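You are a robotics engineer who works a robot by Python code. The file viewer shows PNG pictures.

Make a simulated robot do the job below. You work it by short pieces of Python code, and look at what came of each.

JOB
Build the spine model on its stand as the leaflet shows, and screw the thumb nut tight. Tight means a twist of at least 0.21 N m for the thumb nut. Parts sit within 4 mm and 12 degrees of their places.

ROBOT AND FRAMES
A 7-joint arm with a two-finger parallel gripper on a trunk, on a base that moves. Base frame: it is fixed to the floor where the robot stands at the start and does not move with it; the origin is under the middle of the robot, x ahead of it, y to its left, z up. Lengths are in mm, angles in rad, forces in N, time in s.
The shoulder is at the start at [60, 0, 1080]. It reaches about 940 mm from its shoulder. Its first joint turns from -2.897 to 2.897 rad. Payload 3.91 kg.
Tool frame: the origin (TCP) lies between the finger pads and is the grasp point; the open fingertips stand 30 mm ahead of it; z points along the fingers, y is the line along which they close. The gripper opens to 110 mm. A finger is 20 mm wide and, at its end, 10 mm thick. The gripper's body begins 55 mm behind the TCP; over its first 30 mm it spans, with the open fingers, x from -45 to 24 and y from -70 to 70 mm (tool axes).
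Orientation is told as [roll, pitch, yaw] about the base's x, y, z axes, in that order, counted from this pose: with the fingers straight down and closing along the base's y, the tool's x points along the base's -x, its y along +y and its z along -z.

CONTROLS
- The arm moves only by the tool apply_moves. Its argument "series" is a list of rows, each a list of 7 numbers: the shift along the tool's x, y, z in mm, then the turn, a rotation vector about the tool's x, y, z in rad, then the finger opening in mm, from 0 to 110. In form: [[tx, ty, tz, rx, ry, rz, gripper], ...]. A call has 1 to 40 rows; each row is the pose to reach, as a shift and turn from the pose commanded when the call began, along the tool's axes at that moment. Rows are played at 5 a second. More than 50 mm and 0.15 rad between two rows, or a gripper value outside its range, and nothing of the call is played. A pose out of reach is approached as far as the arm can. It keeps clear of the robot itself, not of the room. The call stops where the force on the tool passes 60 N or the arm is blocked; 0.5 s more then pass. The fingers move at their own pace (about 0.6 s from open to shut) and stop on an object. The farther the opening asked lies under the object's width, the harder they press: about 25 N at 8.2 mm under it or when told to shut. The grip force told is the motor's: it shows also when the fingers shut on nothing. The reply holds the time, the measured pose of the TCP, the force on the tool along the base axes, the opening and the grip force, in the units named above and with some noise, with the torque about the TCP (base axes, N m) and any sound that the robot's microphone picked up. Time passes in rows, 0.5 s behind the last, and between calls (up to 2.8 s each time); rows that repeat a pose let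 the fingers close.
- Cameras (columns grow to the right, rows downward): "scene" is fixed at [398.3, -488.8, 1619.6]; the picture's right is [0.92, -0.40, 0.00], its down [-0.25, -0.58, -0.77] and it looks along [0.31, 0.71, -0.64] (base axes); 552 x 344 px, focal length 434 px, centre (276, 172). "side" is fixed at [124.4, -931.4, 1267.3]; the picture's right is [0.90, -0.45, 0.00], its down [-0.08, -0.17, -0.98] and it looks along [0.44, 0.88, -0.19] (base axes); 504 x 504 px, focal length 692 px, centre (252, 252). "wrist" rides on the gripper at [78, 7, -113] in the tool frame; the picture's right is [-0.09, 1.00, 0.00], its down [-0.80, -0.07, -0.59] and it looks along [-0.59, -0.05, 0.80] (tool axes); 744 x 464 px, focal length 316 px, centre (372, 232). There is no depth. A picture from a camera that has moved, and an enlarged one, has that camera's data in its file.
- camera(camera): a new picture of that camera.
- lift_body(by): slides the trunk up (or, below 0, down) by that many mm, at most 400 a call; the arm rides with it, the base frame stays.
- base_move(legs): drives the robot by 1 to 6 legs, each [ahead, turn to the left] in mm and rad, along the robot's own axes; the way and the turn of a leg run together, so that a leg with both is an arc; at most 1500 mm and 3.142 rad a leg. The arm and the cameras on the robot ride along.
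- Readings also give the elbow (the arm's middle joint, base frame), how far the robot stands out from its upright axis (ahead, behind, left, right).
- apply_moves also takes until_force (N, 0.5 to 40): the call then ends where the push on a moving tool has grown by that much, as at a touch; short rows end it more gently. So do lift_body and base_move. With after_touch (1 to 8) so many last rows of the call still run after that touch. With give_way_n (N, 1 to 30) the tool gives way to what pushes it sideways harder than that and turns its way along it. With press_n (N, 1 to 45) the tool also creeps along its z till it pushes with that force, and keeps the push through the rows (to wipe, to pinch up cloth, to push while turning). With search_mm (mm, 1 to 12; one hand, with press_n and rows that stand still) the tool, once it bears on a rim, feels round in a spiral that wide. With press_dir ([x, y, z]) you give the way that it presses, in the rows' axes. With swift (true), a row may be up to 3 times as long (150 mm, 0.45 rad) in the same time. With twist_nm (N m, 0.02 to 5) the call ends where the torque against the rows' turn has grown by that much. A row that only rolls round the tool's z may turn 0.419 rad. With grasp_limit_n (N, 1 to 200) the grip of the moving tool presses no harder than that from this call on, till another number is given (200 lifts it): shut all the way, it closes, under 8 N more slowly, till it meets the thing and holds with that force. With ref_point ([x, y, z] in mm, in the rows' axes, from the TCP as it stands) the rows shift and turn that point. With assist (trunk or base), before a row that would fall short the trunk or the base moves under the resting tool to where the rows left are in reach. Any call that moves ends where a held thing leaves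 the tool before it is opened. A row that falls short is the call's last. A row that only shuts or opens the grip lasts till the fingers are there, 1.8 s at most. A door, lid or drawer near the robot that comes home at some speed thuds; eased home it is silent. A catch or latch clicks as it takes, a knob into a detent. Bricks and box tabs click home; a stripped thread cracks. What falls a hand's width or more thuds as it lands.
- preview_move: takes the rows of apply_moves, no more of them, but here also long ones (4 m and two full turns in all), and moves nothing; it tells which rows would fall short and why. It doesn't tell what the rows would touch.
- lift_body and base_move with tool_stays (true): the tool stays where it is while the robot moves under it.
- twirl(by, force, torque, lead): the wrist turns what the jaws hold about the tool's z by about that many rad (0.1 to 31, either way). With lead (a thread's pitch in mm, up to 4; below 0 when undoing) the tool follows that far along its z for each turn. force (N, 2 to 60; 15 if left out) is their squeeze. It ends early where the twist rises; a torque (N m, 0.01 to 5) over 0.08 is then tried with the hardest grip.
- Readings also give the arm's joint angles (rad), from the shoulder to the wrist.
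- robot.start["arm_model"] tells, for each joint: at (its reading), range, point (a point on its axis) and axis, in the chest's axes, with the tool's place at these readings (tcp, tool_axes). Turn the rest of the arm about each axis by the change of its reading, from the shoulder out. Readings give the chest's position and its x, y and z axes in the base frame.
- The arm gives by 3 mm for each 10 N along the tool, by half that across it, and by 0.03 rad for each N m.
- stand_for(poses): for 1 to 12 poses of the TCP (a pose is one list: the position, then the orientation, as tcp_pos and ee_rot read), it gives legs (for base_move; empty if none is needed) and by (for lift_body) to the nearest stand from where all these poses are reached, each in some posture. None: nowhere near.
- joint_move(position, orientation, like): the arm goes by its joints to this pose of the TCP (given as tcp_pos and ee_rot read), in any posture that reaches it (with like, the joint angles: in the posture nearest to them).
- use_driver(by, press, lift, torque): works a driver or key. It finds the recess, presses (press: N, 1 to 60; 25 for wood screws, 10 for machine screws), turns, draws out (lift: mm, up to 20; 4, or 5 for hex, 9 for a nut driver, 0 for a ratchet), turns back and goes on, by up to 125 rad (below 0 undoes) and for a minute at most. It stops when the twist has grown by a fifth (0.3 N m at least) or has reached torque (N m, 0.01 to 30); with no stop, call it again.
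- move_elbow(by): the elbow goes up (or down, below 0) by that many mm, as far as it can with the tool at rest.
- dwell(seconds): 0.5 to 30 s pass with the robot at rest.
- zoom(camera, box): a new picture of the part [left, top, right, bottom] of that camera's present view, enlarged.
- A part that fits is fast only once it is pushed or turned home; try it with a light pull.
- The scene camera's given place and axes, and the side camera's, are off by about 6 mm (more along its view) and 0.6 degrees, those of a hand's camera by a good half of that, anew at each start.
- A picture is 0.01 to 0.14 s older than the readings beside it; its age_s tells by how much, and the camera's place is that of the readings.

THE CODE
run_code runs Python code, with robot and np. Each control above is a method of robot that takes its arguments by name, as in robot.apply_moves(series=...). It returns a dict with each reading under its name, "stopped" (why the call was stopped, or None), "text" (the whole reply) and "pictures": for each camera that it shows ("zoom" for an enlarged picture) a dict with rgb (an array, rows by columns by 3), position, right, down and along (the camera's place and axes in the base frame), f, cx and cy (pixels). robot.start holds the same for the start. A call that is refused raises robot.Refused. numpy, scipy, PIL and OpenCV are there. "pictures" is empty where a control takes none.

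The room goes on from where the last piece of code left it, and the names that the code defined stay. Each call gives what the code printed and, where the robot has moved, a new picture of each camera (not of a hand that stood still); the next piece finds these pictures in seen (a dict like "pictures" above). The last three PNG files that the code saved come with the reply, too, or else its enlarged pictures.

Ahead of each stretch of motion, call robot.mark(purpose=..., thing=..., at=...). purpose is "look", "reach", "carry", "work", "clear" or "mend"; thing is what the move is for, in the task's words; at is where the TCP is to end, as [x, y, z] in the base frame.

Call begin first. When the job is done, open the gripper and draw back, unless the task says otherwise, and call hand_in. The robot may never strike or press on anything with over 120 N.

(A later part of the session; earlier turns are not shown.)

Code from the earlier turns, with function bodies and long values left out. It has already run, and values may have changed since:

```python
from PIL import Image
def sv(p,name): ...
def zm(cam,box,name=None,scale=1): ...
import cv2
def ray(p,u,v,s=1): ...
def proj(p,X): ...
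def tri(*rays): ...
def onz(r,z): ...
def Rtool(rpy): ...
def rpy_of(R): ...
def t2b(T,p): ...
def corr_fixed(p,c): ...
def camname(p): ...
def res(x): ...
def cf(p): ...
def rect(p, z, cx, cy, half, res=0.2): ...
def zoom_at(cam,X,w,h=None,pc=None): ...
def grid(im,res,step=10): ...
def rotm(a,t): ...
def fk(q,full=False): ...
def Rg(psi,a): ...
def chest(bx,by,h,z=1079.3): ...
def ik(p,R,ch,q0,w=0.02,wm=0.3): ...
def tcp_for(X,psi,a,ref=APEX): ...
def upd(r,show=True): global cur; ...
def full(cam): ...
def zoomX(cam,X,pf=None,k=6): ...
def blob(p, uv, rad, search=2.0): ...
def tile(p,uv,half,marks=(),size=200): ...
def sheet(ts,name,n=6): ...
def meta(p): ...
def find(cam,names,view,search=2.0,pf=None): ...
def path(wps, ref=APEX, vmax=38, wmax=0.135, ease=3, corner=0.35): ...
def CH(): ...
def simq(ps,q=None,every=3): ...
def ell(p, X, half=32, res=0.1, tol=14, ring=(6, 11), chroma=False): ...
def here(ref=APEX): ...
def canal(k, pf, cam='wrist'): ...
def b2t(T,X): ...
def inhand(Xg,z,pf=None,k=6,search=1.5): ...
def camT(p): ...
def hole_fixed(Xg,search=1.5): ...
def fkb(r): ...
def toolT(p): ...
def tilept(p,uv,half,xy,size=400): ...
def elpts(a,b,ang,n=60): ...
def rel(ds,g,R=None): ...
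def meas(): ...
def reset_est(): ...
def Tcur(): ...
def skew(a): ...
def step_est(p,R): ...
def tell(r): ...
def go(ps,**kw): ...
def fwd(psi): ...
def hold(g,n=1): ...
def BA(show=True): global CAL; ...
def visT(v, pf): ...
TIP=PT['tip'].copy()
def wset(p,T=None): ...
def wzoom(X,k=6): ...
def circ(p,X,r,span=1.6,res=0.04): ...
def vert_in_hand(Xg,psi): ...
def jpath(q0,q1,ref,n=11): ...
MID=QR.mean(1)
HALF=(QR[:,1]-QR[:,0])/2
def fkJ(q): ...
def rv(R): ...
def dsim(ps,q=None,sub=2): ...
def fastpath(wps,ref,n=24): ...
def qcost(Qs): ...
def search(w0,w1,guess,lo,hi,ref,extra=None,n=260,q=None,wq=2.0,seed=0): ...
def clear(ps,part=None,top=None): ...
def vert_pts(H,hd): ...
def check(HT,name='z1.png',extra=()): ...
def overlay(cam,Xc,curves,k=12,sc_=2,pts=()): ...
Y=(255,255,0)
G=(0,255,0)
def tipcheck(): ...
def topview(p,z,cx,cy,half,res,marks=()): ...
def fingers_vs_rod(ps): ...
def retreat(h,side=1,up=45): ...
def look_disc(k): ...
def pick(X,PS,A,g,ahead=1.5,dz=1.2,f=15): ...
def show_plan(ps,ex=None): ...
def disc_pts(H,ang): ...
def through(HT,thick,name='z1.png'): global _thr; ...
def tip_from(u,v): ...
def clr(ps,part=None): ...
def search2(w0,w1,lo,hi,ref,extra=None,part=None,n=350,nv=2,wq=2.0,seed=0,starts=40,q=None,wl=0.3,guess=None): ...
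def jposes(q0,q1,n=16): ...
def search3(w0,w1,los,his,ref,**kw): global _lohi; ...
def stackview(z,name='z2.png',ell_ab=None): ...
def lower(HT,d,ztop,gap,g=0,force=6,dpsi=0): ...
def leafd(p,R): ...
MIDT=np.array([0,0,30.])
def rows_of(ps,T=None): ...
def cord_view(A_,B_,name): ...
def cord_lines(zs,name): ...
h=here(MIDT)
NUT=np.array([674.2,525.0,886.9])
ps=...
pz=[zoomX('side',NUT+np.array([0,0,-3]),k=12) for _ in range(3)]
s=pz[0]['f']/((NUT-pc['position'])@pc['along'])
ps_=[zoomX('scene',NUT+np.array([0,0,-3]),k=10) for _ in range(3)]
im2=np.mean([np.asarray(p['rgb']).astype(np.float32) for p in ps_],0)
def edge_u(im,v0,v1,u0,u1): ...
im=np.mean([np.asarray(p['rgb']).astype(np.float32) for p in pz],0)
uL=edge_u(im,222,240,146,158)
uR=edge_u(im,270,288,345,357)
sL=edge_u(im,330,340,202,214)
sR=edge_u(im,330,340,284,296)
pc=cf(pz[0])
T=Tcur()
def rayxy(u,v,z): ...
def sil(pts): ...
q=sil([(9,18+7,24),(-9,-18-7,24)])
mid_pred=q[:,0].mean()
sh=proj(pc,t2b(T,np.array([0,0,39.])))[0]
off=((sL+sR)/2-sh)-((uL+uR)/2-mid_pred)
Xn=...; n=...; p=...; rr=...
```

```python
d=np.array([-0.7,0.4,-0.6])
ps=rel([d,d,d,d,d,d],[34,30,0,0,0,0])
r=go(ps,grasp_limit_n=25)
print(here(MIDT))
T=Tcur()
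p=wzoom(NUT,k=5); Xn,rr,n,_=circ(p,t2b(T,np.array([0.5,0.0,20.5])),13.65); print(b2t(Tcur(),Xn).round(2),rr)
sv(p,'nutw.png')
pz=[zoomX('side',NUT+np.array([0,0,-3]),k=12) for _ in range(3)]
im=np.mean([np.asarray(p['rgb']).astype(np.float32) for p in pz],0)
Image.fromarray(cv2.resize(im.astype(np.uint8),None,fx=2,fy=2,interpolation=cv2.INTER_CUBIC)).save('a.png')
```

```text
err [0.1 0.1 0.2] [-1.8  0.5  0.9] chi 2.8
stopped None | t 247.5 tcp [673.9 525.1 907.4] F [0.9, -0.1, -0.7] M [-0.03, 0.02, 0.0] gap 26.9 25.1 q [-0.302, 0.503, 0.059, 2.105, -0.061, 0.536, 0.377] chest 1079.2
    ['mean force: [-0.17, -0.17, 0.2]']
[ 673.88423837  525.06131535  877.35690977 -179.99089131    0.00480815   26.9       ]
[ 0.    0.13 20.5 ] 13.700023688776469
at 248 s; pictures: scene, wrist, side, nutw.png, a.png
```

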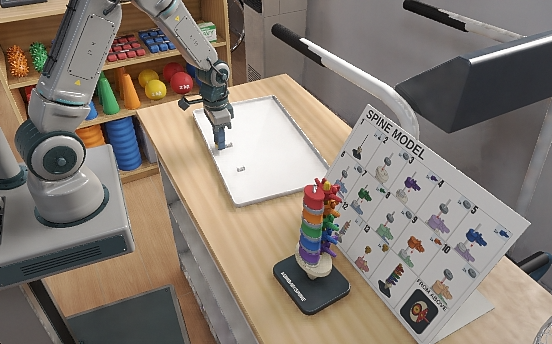

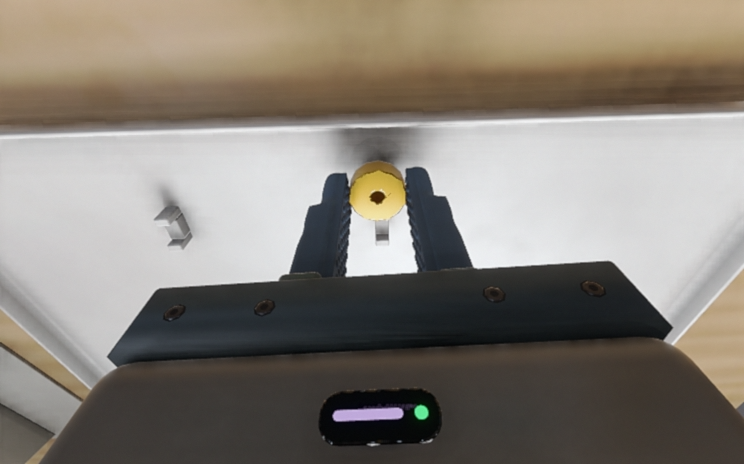

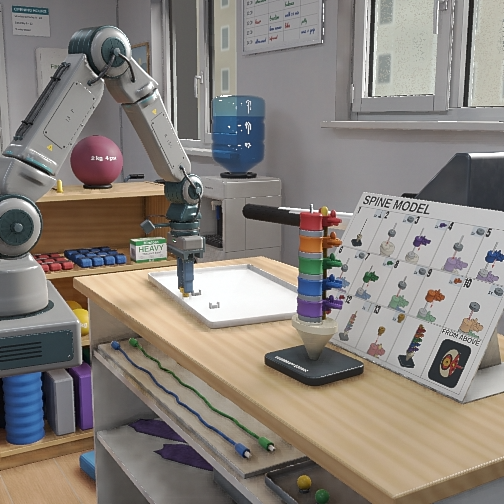

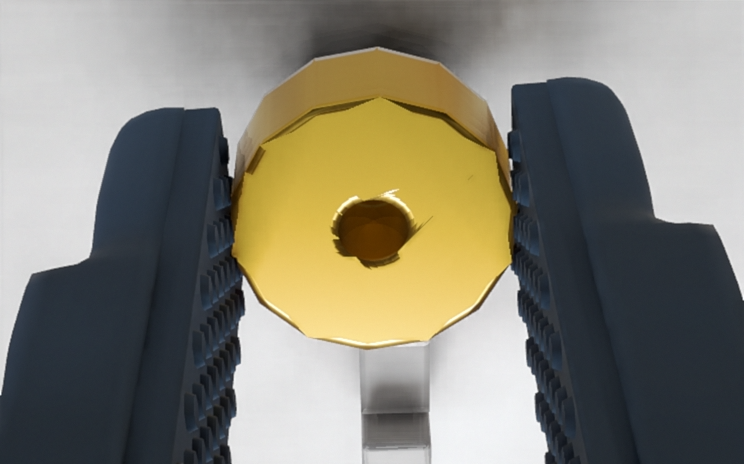

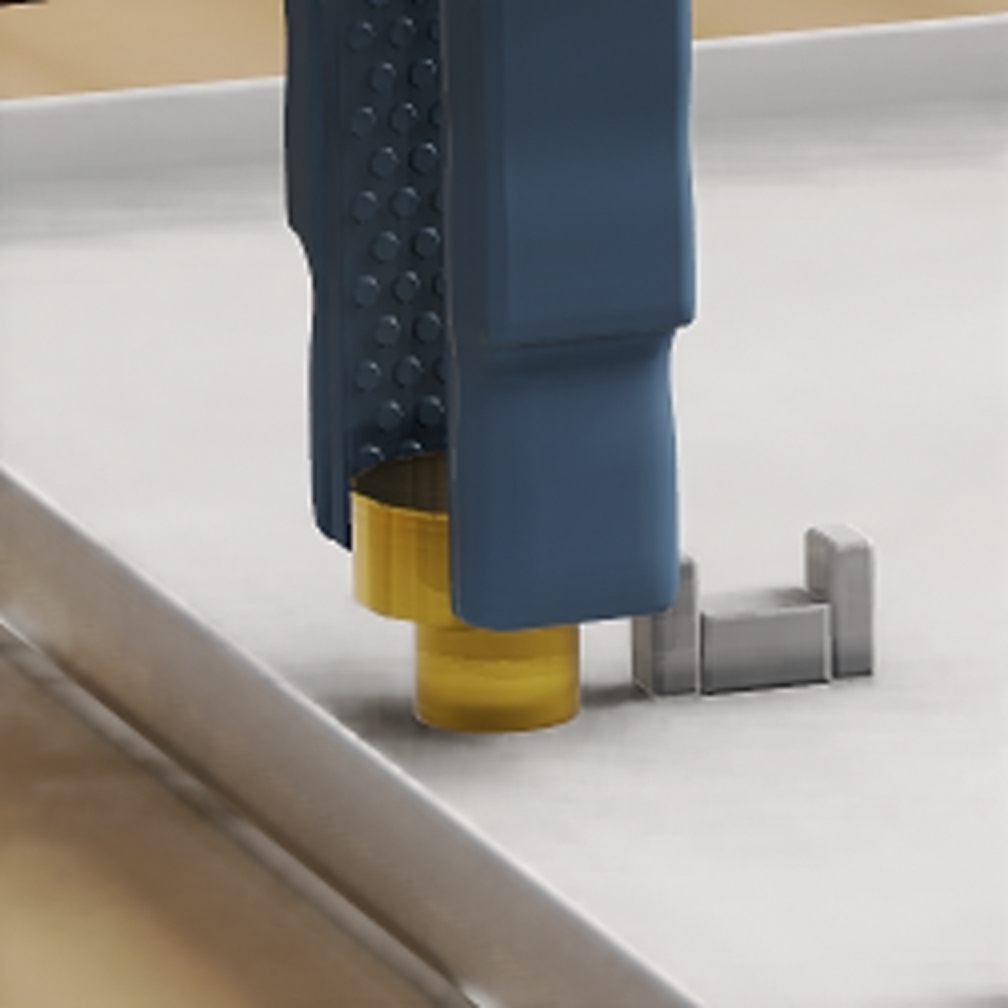

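```python
NB=np.array([-0.1,0.05,43.8])
print(MID.round(2),HALF.round(2))
h=here(NB); h[3]%=360; print(h)
def nutpath(psi):
    return path([(*h[:5],0),(h[0],h[1],935,180,0,0),(681,270,1150,180+(psi-180)*0.5,0,0),(TIP[0],70,1190,psi-6,0,0),(TIP[0],TIP[1],1190,psi,0,0),(TIP[0],TIP[1],TIP[2]+14,psi,0,0)],ref=NB)
for psi in (260,275,285):
    ps=nutpath(psi); print(psi); Q=show_plan(ps)
ps=nutpath(280)
for p,R,g in ps: print(np.round(p+R@NB,1), round(np.degrees(np.arctan2(R[1,0],R[0,0]))%360,1))
print(robot.preview_move(series=rows_of(ps))['text'])
```

```text
[0.  0.3 0.  1.3 0.  0.  0. ] [2.86 1.76 2.57 1.27 2.86 2.01 3.  ]
[673.9830768  525.08339042 863.55682848 180.00910869   0.00480815  26.9       ]
260
21 rows, end [ 0.66  0.52 -0.1   1.13  0.05  1.49 -2.18] margin [2.2  1.53 2.46 0.46 2.81 0.44 0.82]
275
21 rows, end [ 0.68  0.52 -0.07  1.13  0.03  1.49 -2.43] margin [2.18 1.53 2.46 0.46 2.81 0.44 0.57]
285
21 rows, end [ 0.69  0.52 -0.05  1.13  0.02  1.49 -2.6 ] margin [2.17 1.53 2.46 0.46 2.81 0.44 0.4 ]
[674.  525.1 875.8] 180.0
[674.1 521.8 900. ] 180.6
[674.6 503.7 931.9] 184.2
[675.2 480.3 960.3] 188.8
[675.9 455.3 987.5] 193.7
[ 676.6  429.4 1013.6] 198.8
[ 677.4  402.2 1038.5] 204.1
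[ 678.2  373.3 1061.3] 209.8
[ 679.2  342.7 1081.9] 216.0
[ 680.2  311.3 1101.2] 222.4
[ 681.2  279.4 1119.5] 229.0
[ 682.3  247.  1137.1] 235.7
[ 683.5  214.1 1153.6] 242.6
[ 684.8  180.  1167.4] 249.8
[ 686.2  144.8 1174.7] 257.3
[ 687.4  108.4 1180.6] 264.4
[ 688.5   72.  1185.9] 271.1
[ 689.4   35.3 1190. ] 276.9
[ 689.4    5.9 1180. ] 279.3
[ 689.4   -1.9 1161.4] 280.0
[ 689.4   -1.9 1150.9] 280.0
every row is in reach
at 248 s; pictures: scene, wrist, side
```

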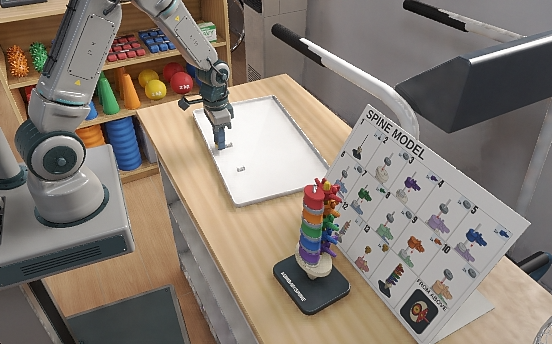

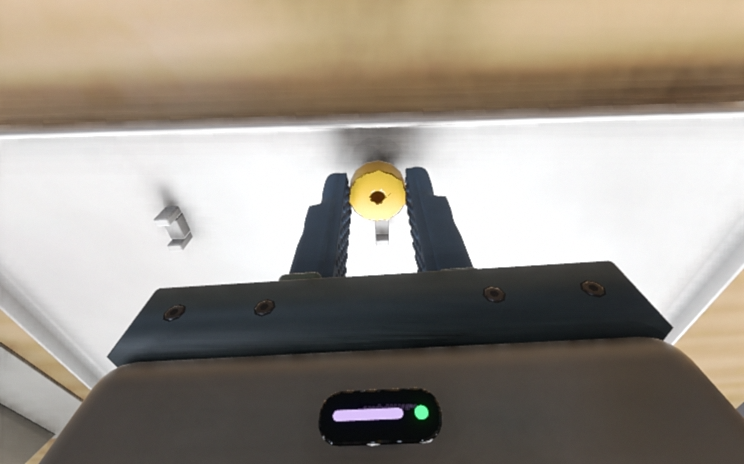

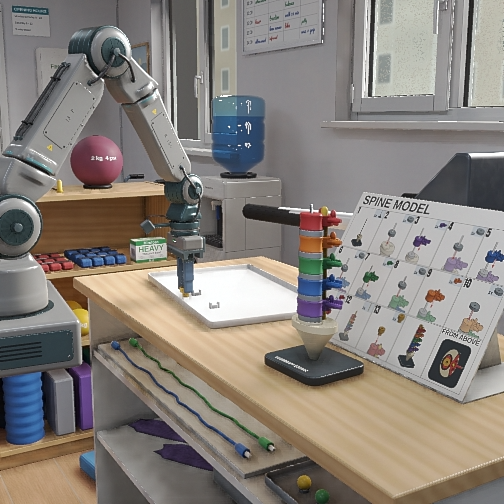

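```python
psi=282
ps=path([(*h[:5],0),(h[0],h[1],935,180,0,0),(681,270,1150,180+(psi-180)*0.5,0,0),(TIP[0],70,1190,psi-6,0,0),(TIP[0],TIP[1],1190,psi,0,0),(TIP[0],TIP[1],TIP[2]+14,psi,0,0)],ref=NB,ease=4)
print(len(ps))
robot.mark(purpose='carry',thing='thumb nut',at=[689.4,-1.9,1178.0])
r=go(ps)
print(here(NB), t2b(Tcur(),NB)-TIP)
def ring(c,r,n=60): 
    th=np.linspace(0,2*np.pi,n,endpoint=False); return np.asarray(c)+np.stack([r*np.cos(th),r*np.sin(th),0*th],1)
B=t2b(Tcur(),NB)
cv=[(ring(B,8),G),(ring(TIP,2.2,30),Y),(ring(TIP-[0,0,14.8],3,30),Y)]
a=overlay('side',TIP+[0,0,8],cv,k=12); b=overlay('scene',TIP+[0,0,8],cv,k=8); c=overlay('wrist',TIP+[0,0,8],cv,k=5)
Image.fromarray(a).save('a.png'); Image.fromarray(b).save('b.png'); Image.fromarray(c).save('c.png')
```

```text
22
  err [-2.5 -0.7  1. ] [ 2.3  2.2 -8.2] chi 12.5
stopped None | t 252.4 tcp [ 687.4   -2.5 1195.5] F [0.1, 0.0, -0.4] M [0.01, 0.03, 0.02] gap 26.9 25.4 q [0.698, 0.522, -0.047, 1.126, 0.024, 1.497, -2.541] chest 1079.2
[ 687.1949599    -2.34955079 1151.6615366   -78.43569861   -0.14185462   26.9       ] [-2.16845902 -0.41354941 14.81027698]
side px per mm 15.2
scene px per mm 9.4
wrist px per mm 17.9
at 252 s; pictures: scene, wrist, side, a.png, b.png, c.png
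```

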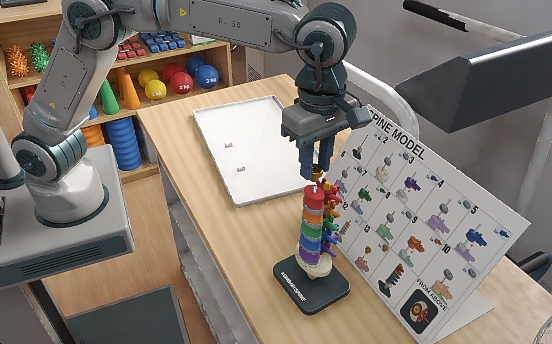

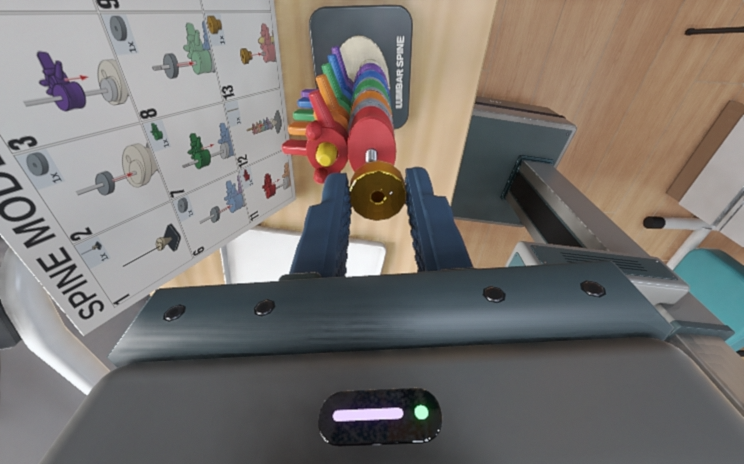

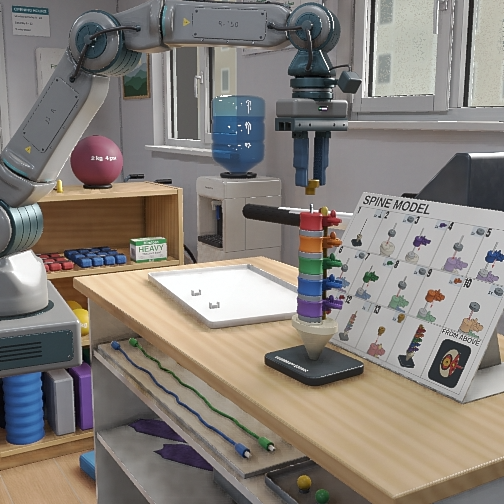

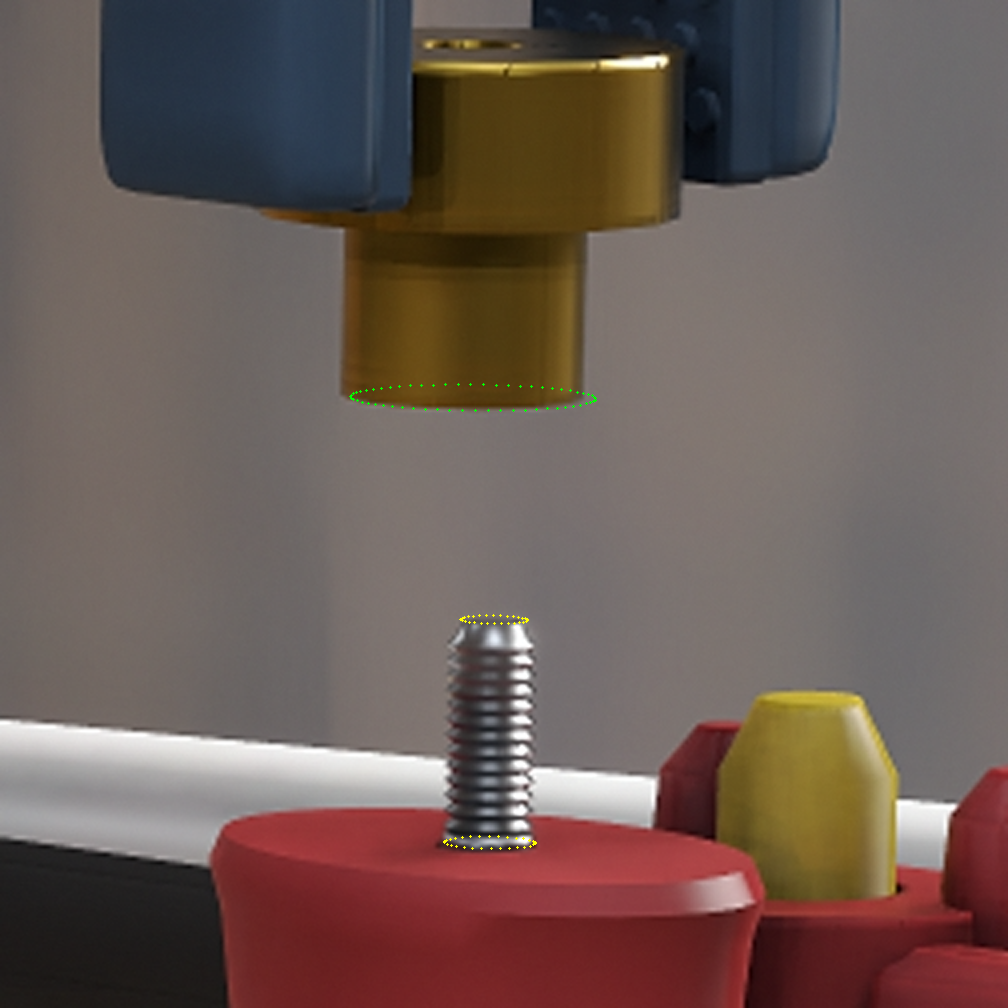

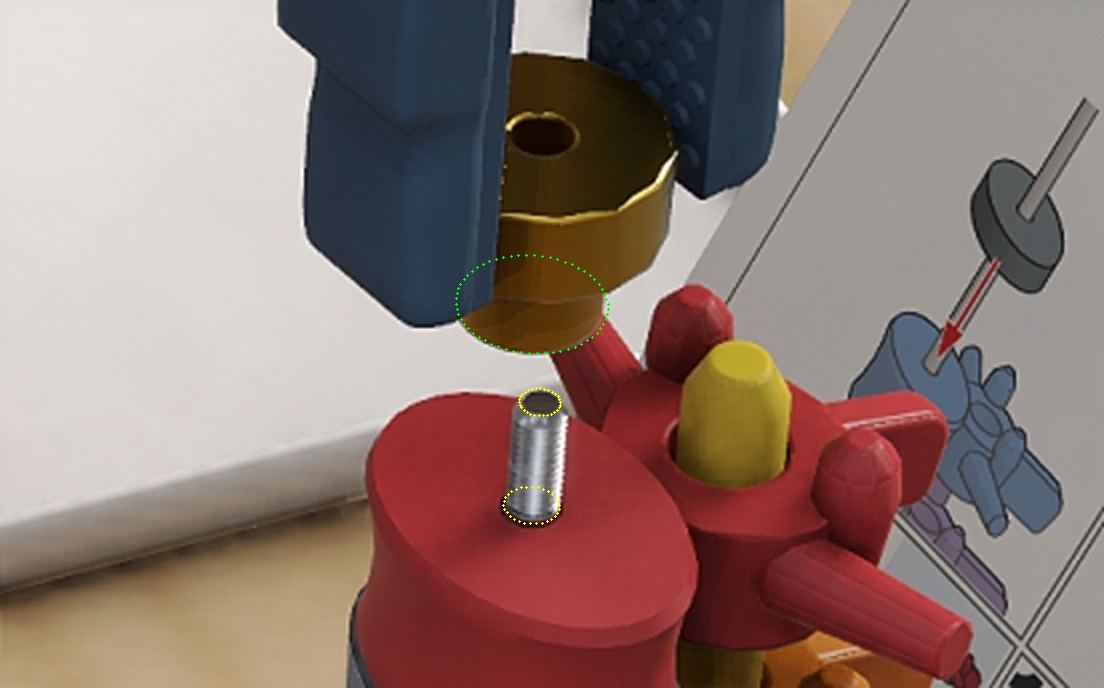

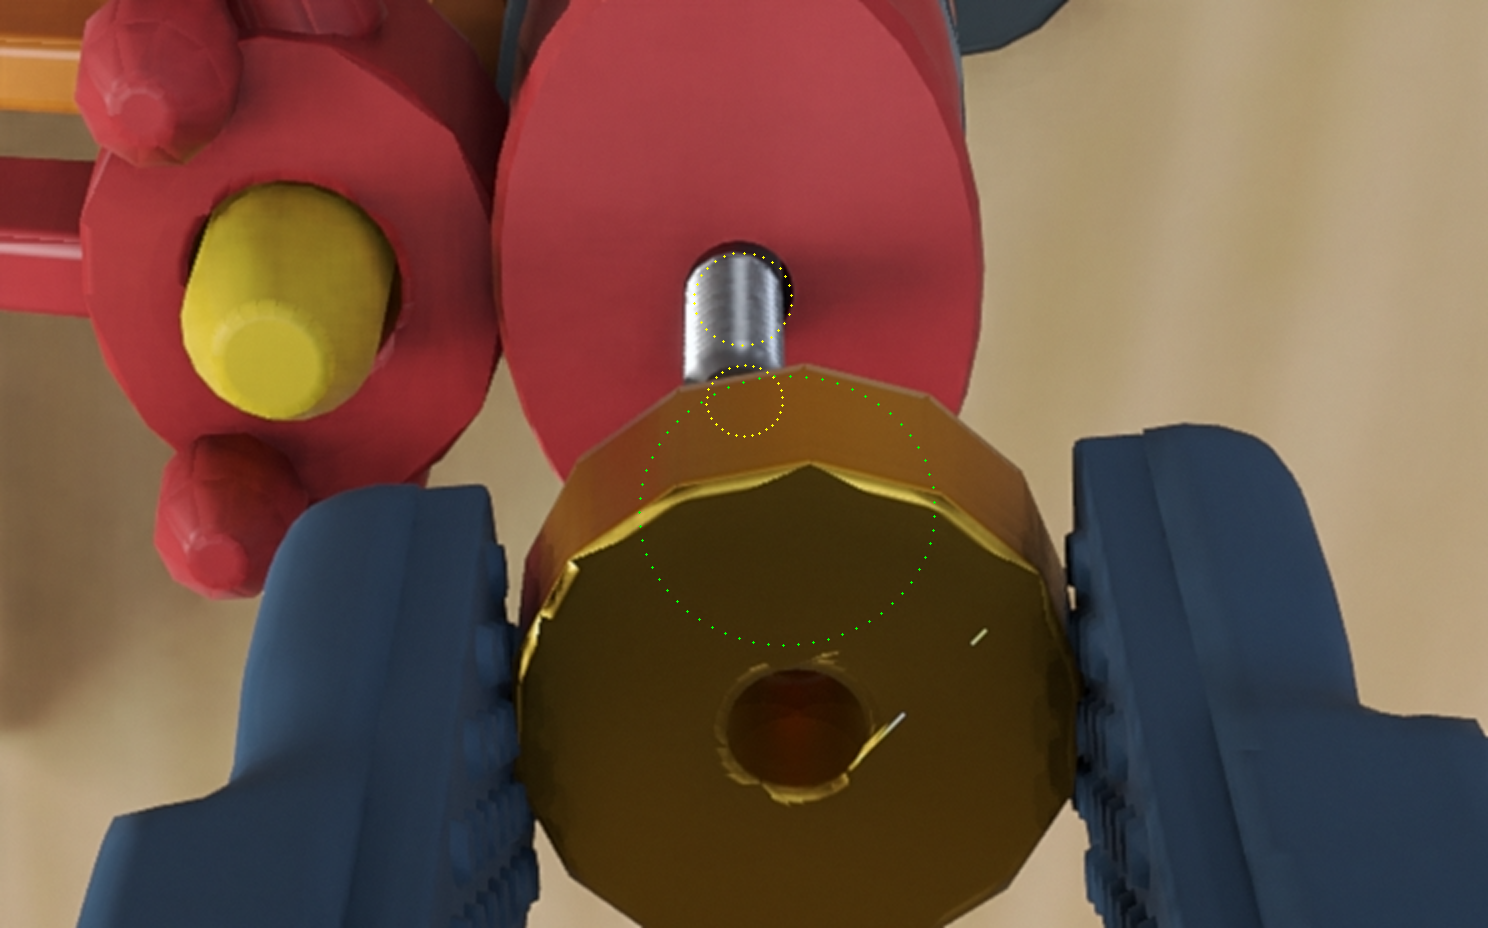

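```python
B=t2b(Tcur(),NB); R=Rg(281.6,0)
d=np.array([2.8,0.28])
ps=[(B+[d[0]*f,d[1]*f,-dz]-R@NB,R,0) for f,dz in ((0.6,3),(1,7.5),(1,11),(1,12.3))]
r=go(ps)
def nutcheck(k=12):
    B=t2b(Tcur(),NB); print(here(NB).round(2), (B-TIP).round(2))
    cv=[(ring(B,8),G),(ring(TIP,2.2,30),Y),(ring(TIP-[0,0,14.8],3,30),Y)]
    a=overlay('side',TIP+[0,0,3],cv,k=k); b=overlay('scene',TIP+[0,0,3],cv,k=8); c=overlay('wrist',TIP+[0,0,3],cv,k=5)
    Image.fromarray(a).save('a.png'); Image.fromarray(b).save('b.png'); Image.fromarray(c).save('c.png')
nutcheck()
```

```text
err [ 1.3  0.2 -1. ] [ 2.2 -0.3  2.8] chi 12.2
stopped None | t 253.5 tcp [ 690.7   -2.1 1182.7] F [-0.5, 0.3, -0.6] M [0.02, -0.01, 0.0] gap 26.9 24.5 q [0.695, 0.529, -0.044, 1.154, 0.024, 1.463, -2.541] chest 1079.2
[ 690.68   -1.92 1138.85  -78.31   -0.06   26.9 ] [1.32 0.02 2.  ]
side px per mm 15.2
scene px per mm 9.4
wrist px per mm 18.5
at 254 s; pictures: scene, wrist, side, a.png, b.png, c.png
```

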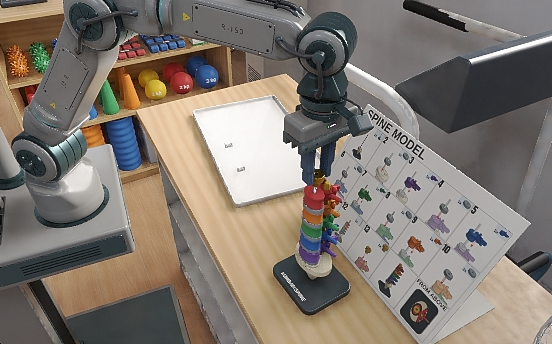

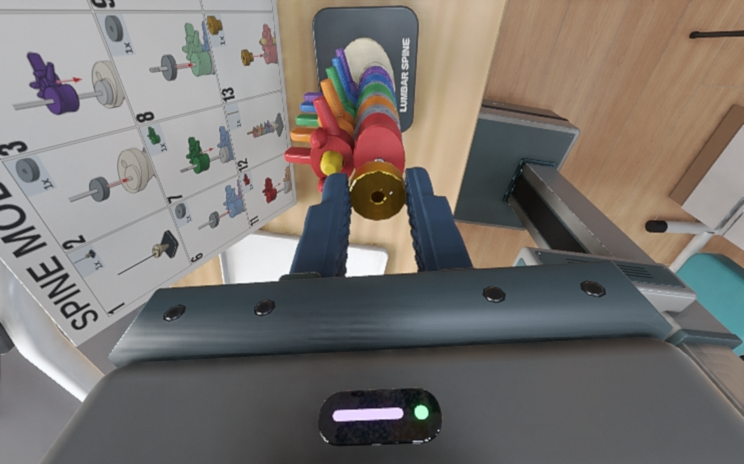

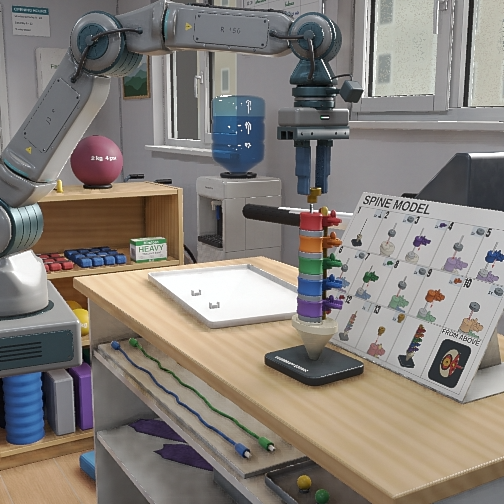

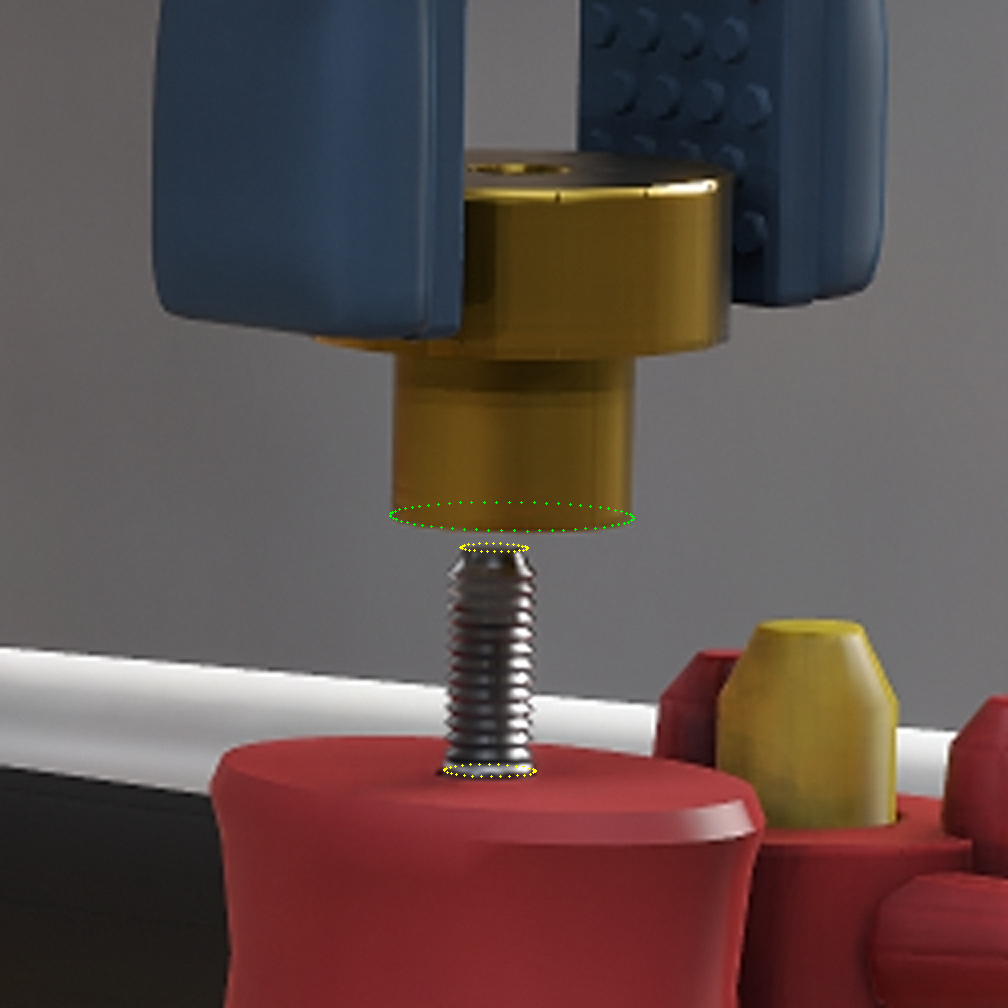

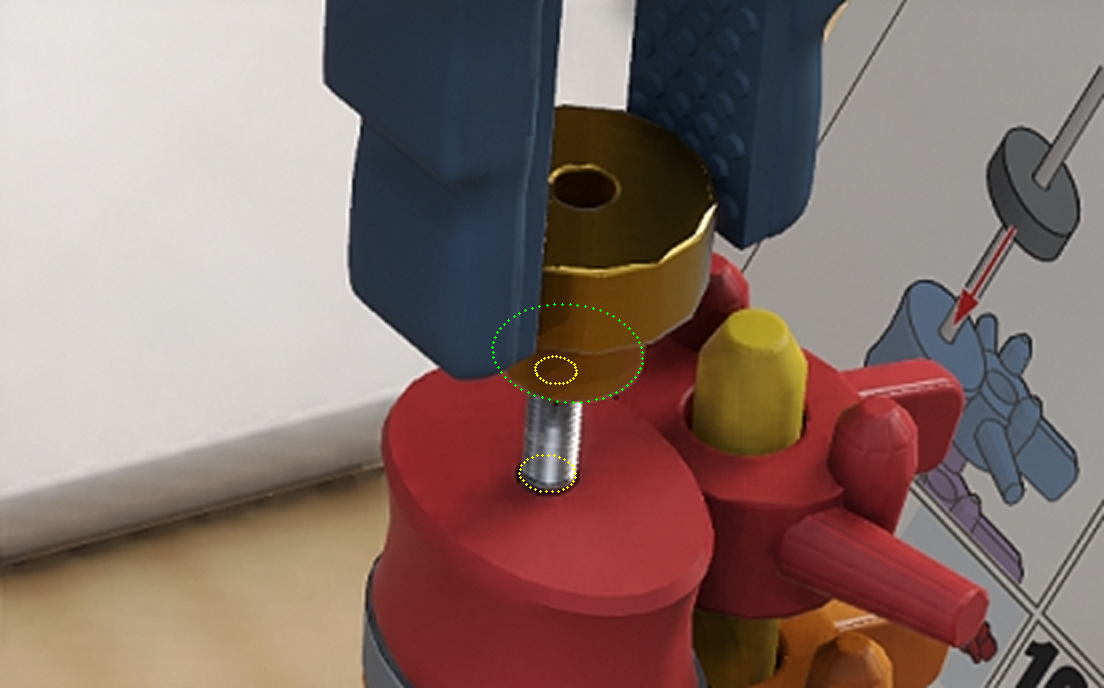

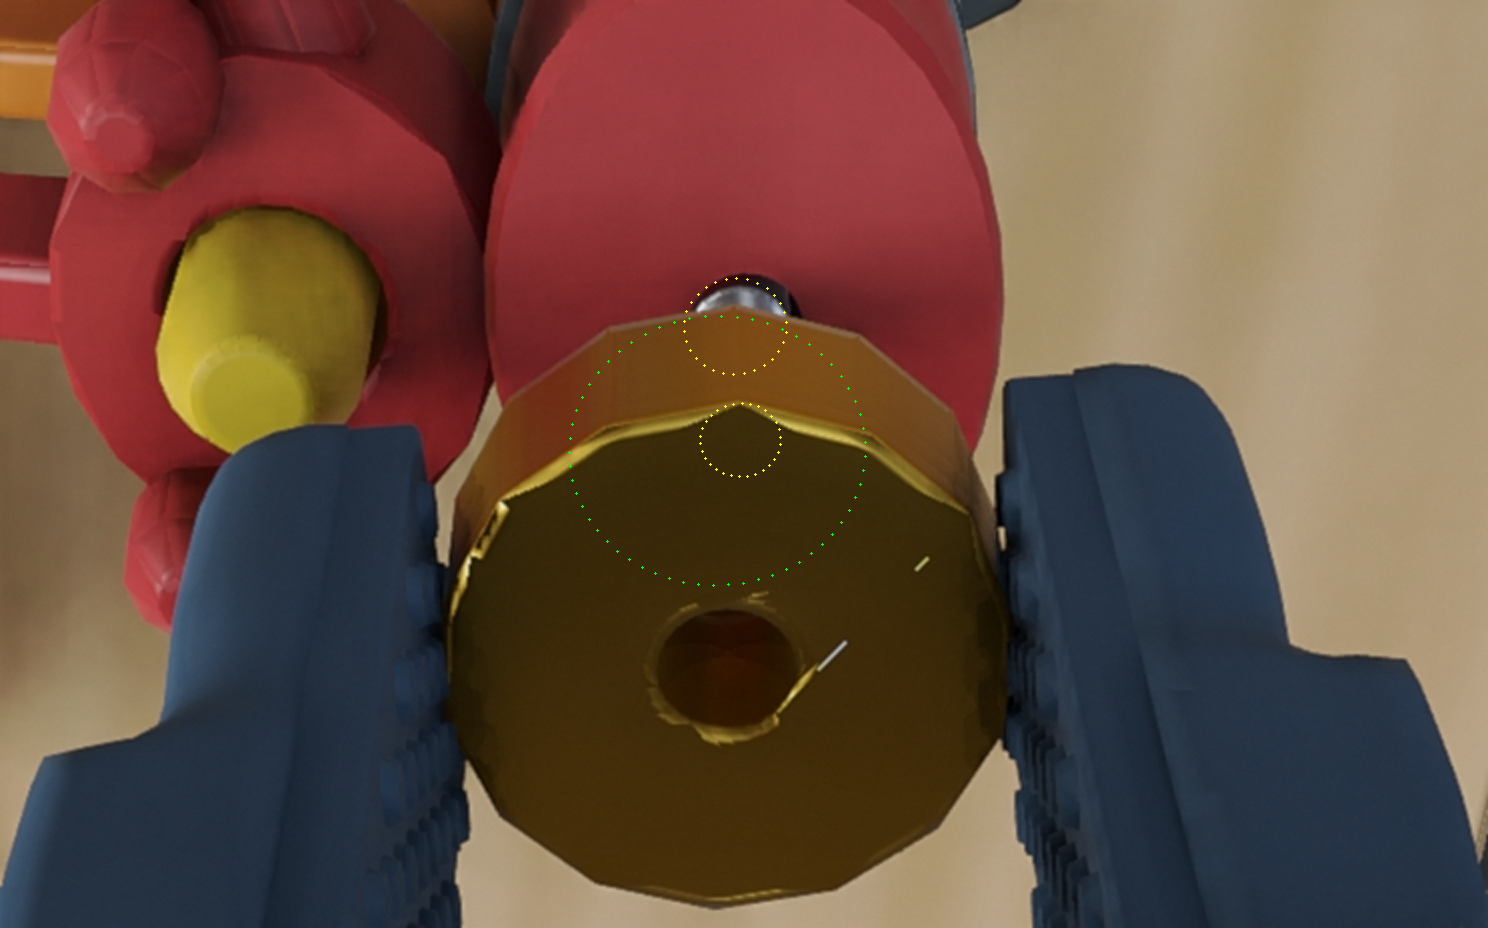

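```python
B=t2b(Tcur(),NB); R=Rg(281.6,0)
ps=[(B+[-1.45*f,0,-dz]-R@NB,R,0) for f,dz in ((1,0.5),(1,1.3),(1,2.3),(1,3.3),(1,4.3),(1,5.3),(1,6.3))]
r=go(ps,until_force=3)
print(r['text'])
nutcheck()
```

```text
err [ 0.2 -0.5 -0.3] [ 2.4 -0.9  3.3] chi 11.1
stopped None | t 255.1 tcp [ 689.4   -2.2 1176.2] F [-0.1, -0.5, -0.1] M [0.02, 0.01, 0.02] gap 26.9 24.9 q [0.698, 0.524, -0.044, 1.178, 0.024, 1.442, -2.545] chest 1079.2
clock: 255.1
tcp_pos: [689.6, -3.0, 1176.1]
ee_rot: [-0.002, -0.002, 1.776]
contact_force: [-0.1, -0.5, -0.1]
moment: [0.02, 0.01, 0.02]
finger_gap: 26.9
grasp_force: 24.9
joint angles: [0.698, 0.524, -0.044, 1.178, 0.024, 1.442, -2.545]
elbow: [434.4, 238.8, 1389.1]
joints allow a turn about the tool's z of: [6.109, -0.524]
trunk travel left (down, up): [-525.0, 85.0]
robot x, y, heading: [207.5, 393.4, -0.027]
stands out: [551.0, 256.0, 258.0, 482.0]
chest position: [209.2, 391.3, 1079.2]
chest axes: [[0.9996, -0.0282, -0.0001], [0.0282, 0.9996, 0.0001], [0.0001, -0.0001, 1.0]]
[ 689.36   -2.08 1132.42  -78.32   -0.05   26.9 ] [-0.01 -0.15 -4.44]
side px per mm 15.2
scene px per mm 9.4
wrist px per mm 19.1
at 255 s; pictures: scene, wrist, side, a.png, b.png, c.png
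```

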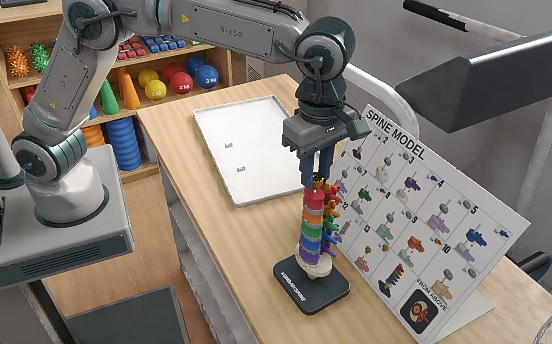

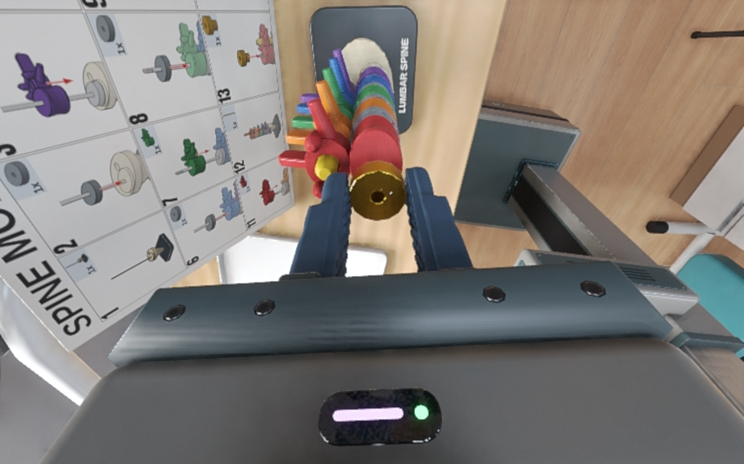

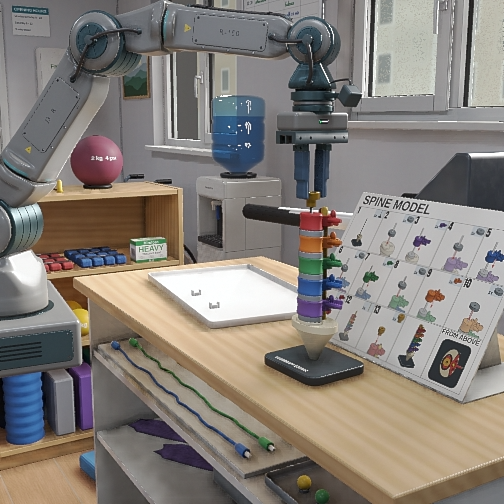

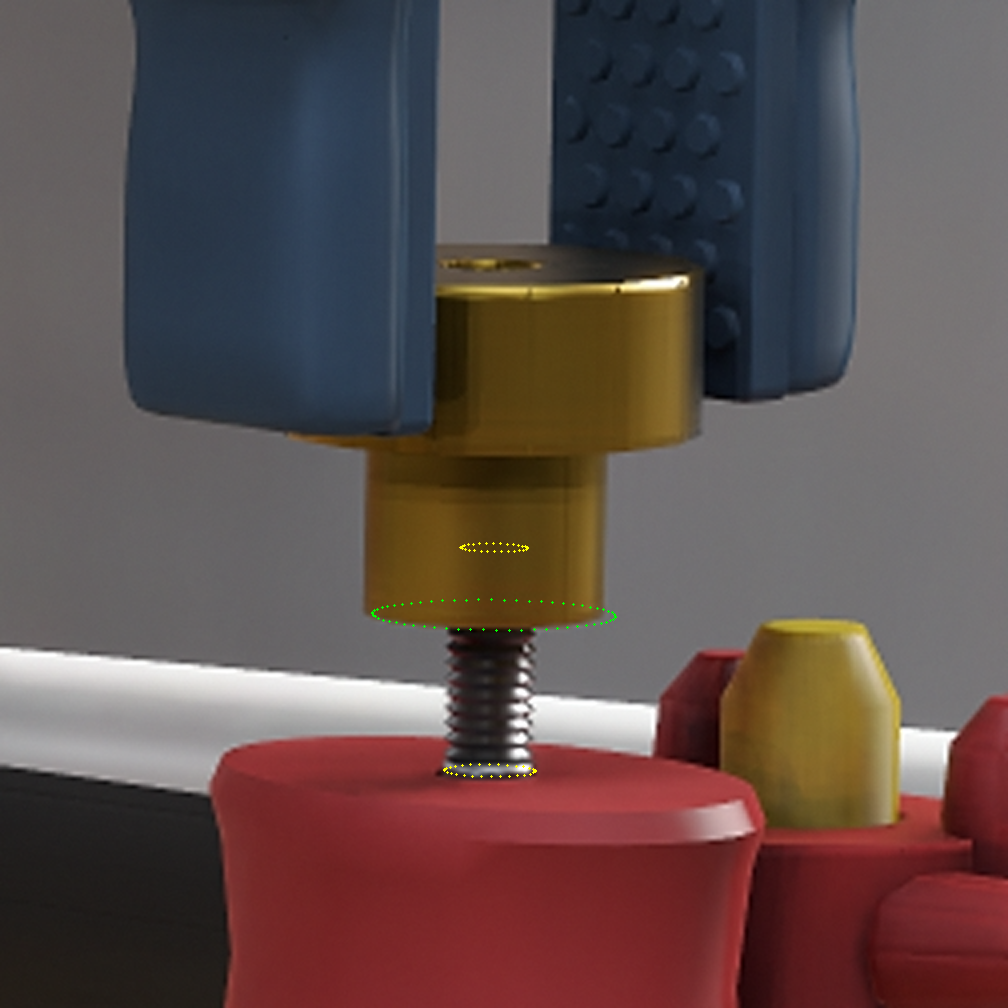

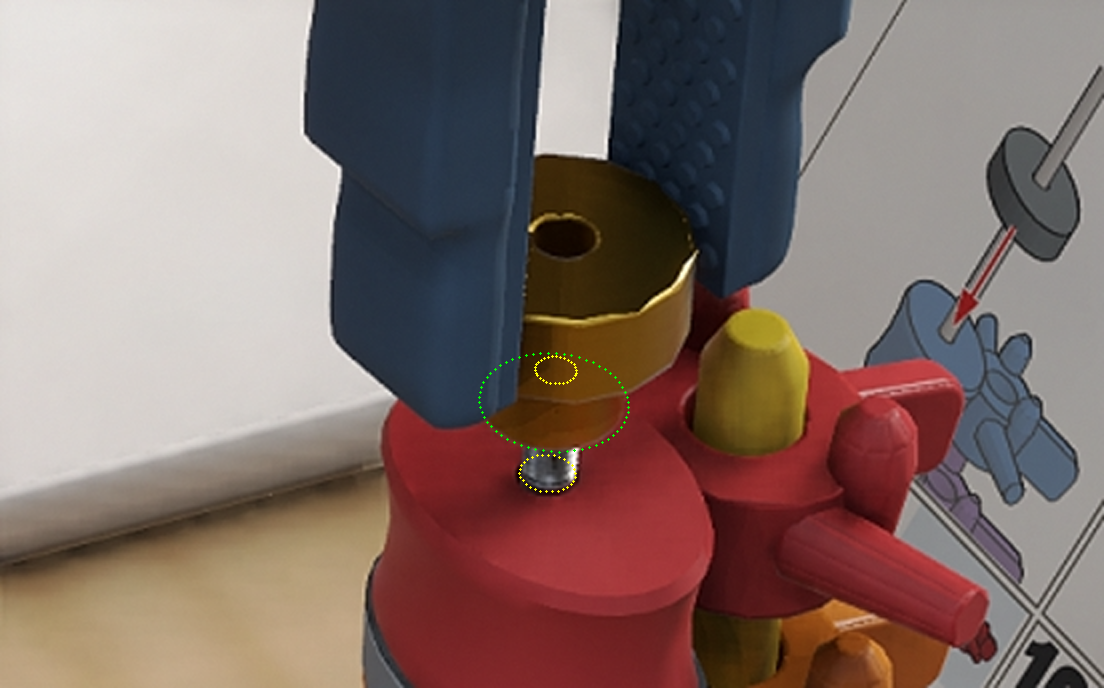

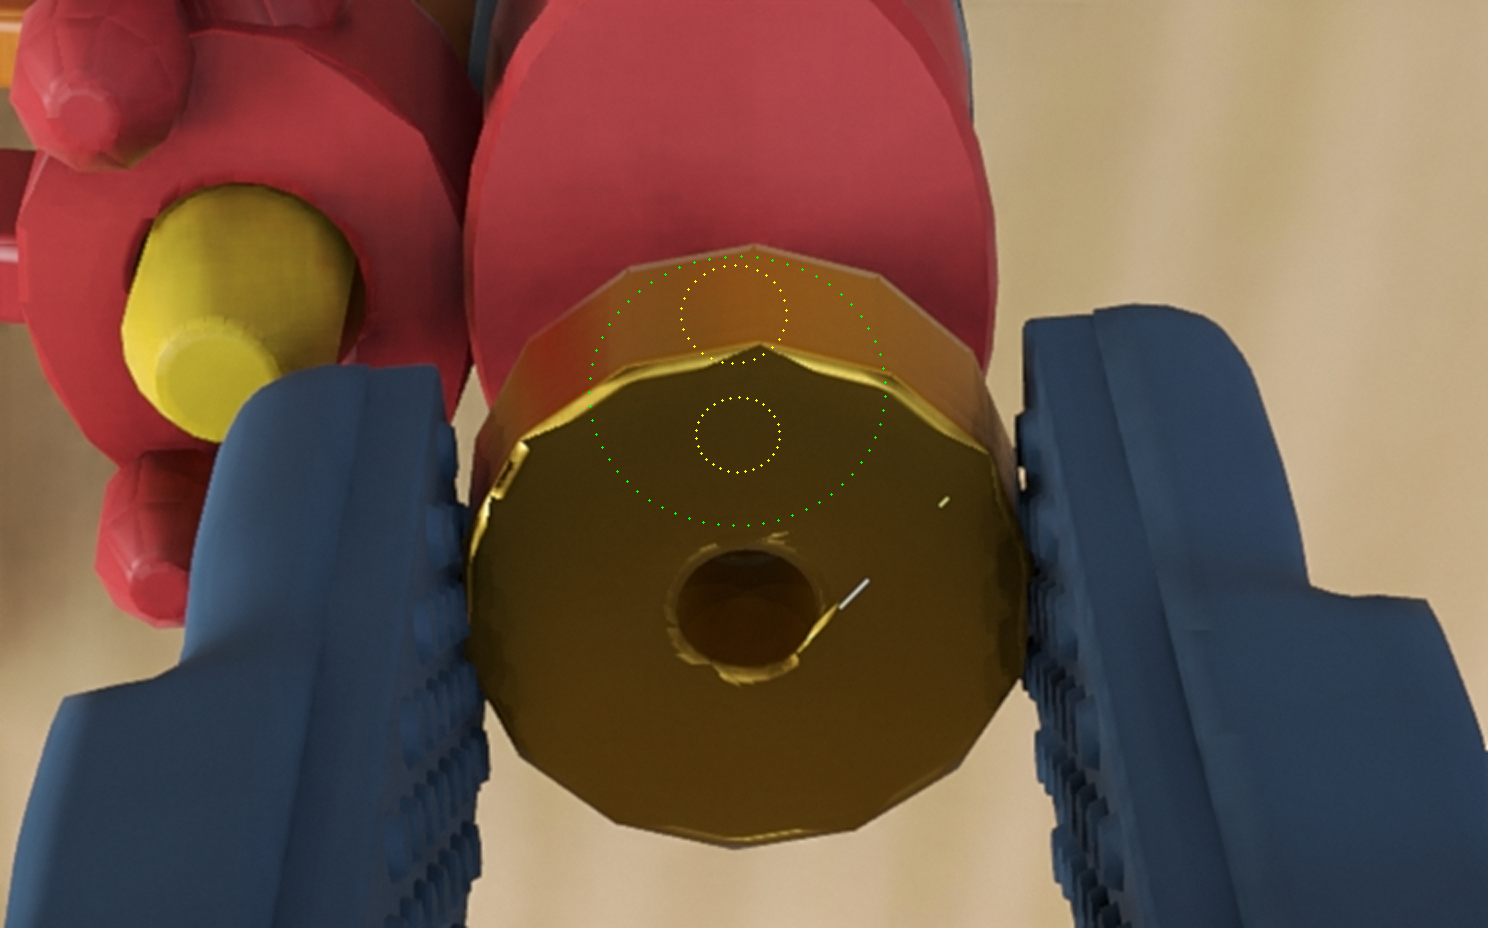

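```python
B=t2b(Tcur(),NB); R=Rg(281.6,0)
ps=[(B+[0.45,-0.1,-dz]-R@NB,R,0) for dz in np.arange(1.2,10,1.2)]
r=go(ps,until_force=3)
nutcheck()
```

```text
off the last row [ 0.  -0.2  3.9]
stopped stopped in row 7: the force on the tool changed by as much as was asked; the commanded pose now lies on the row's line, as far along as the tool got | t 257.0 tcp [ 689.9   -2.5 1170.5] F [-0.3, 0.6, 0.2] M [0.0, -0.02, 0.04] gap 26.9 25.0 q [0.696, 0.525, -0.044, 1.192, 0.024, 1.424, -2.543] chest 1079.2
    ["stopped in row 7: the force on the tool changed by as much as was asked; the commanded pose now lies on the row's line, as far along as the tool got"]
[ 689.94   -2.33 1126.72  -78.13   -0.03   26.9 ] [  0.58  -0.4  -10.13]
side px per mm 15.2
scene px per mm 9.4
wrist px per mm 19.7
at 257 s; pictures: scene, wrist, side, a.png, b.png, c.png
```

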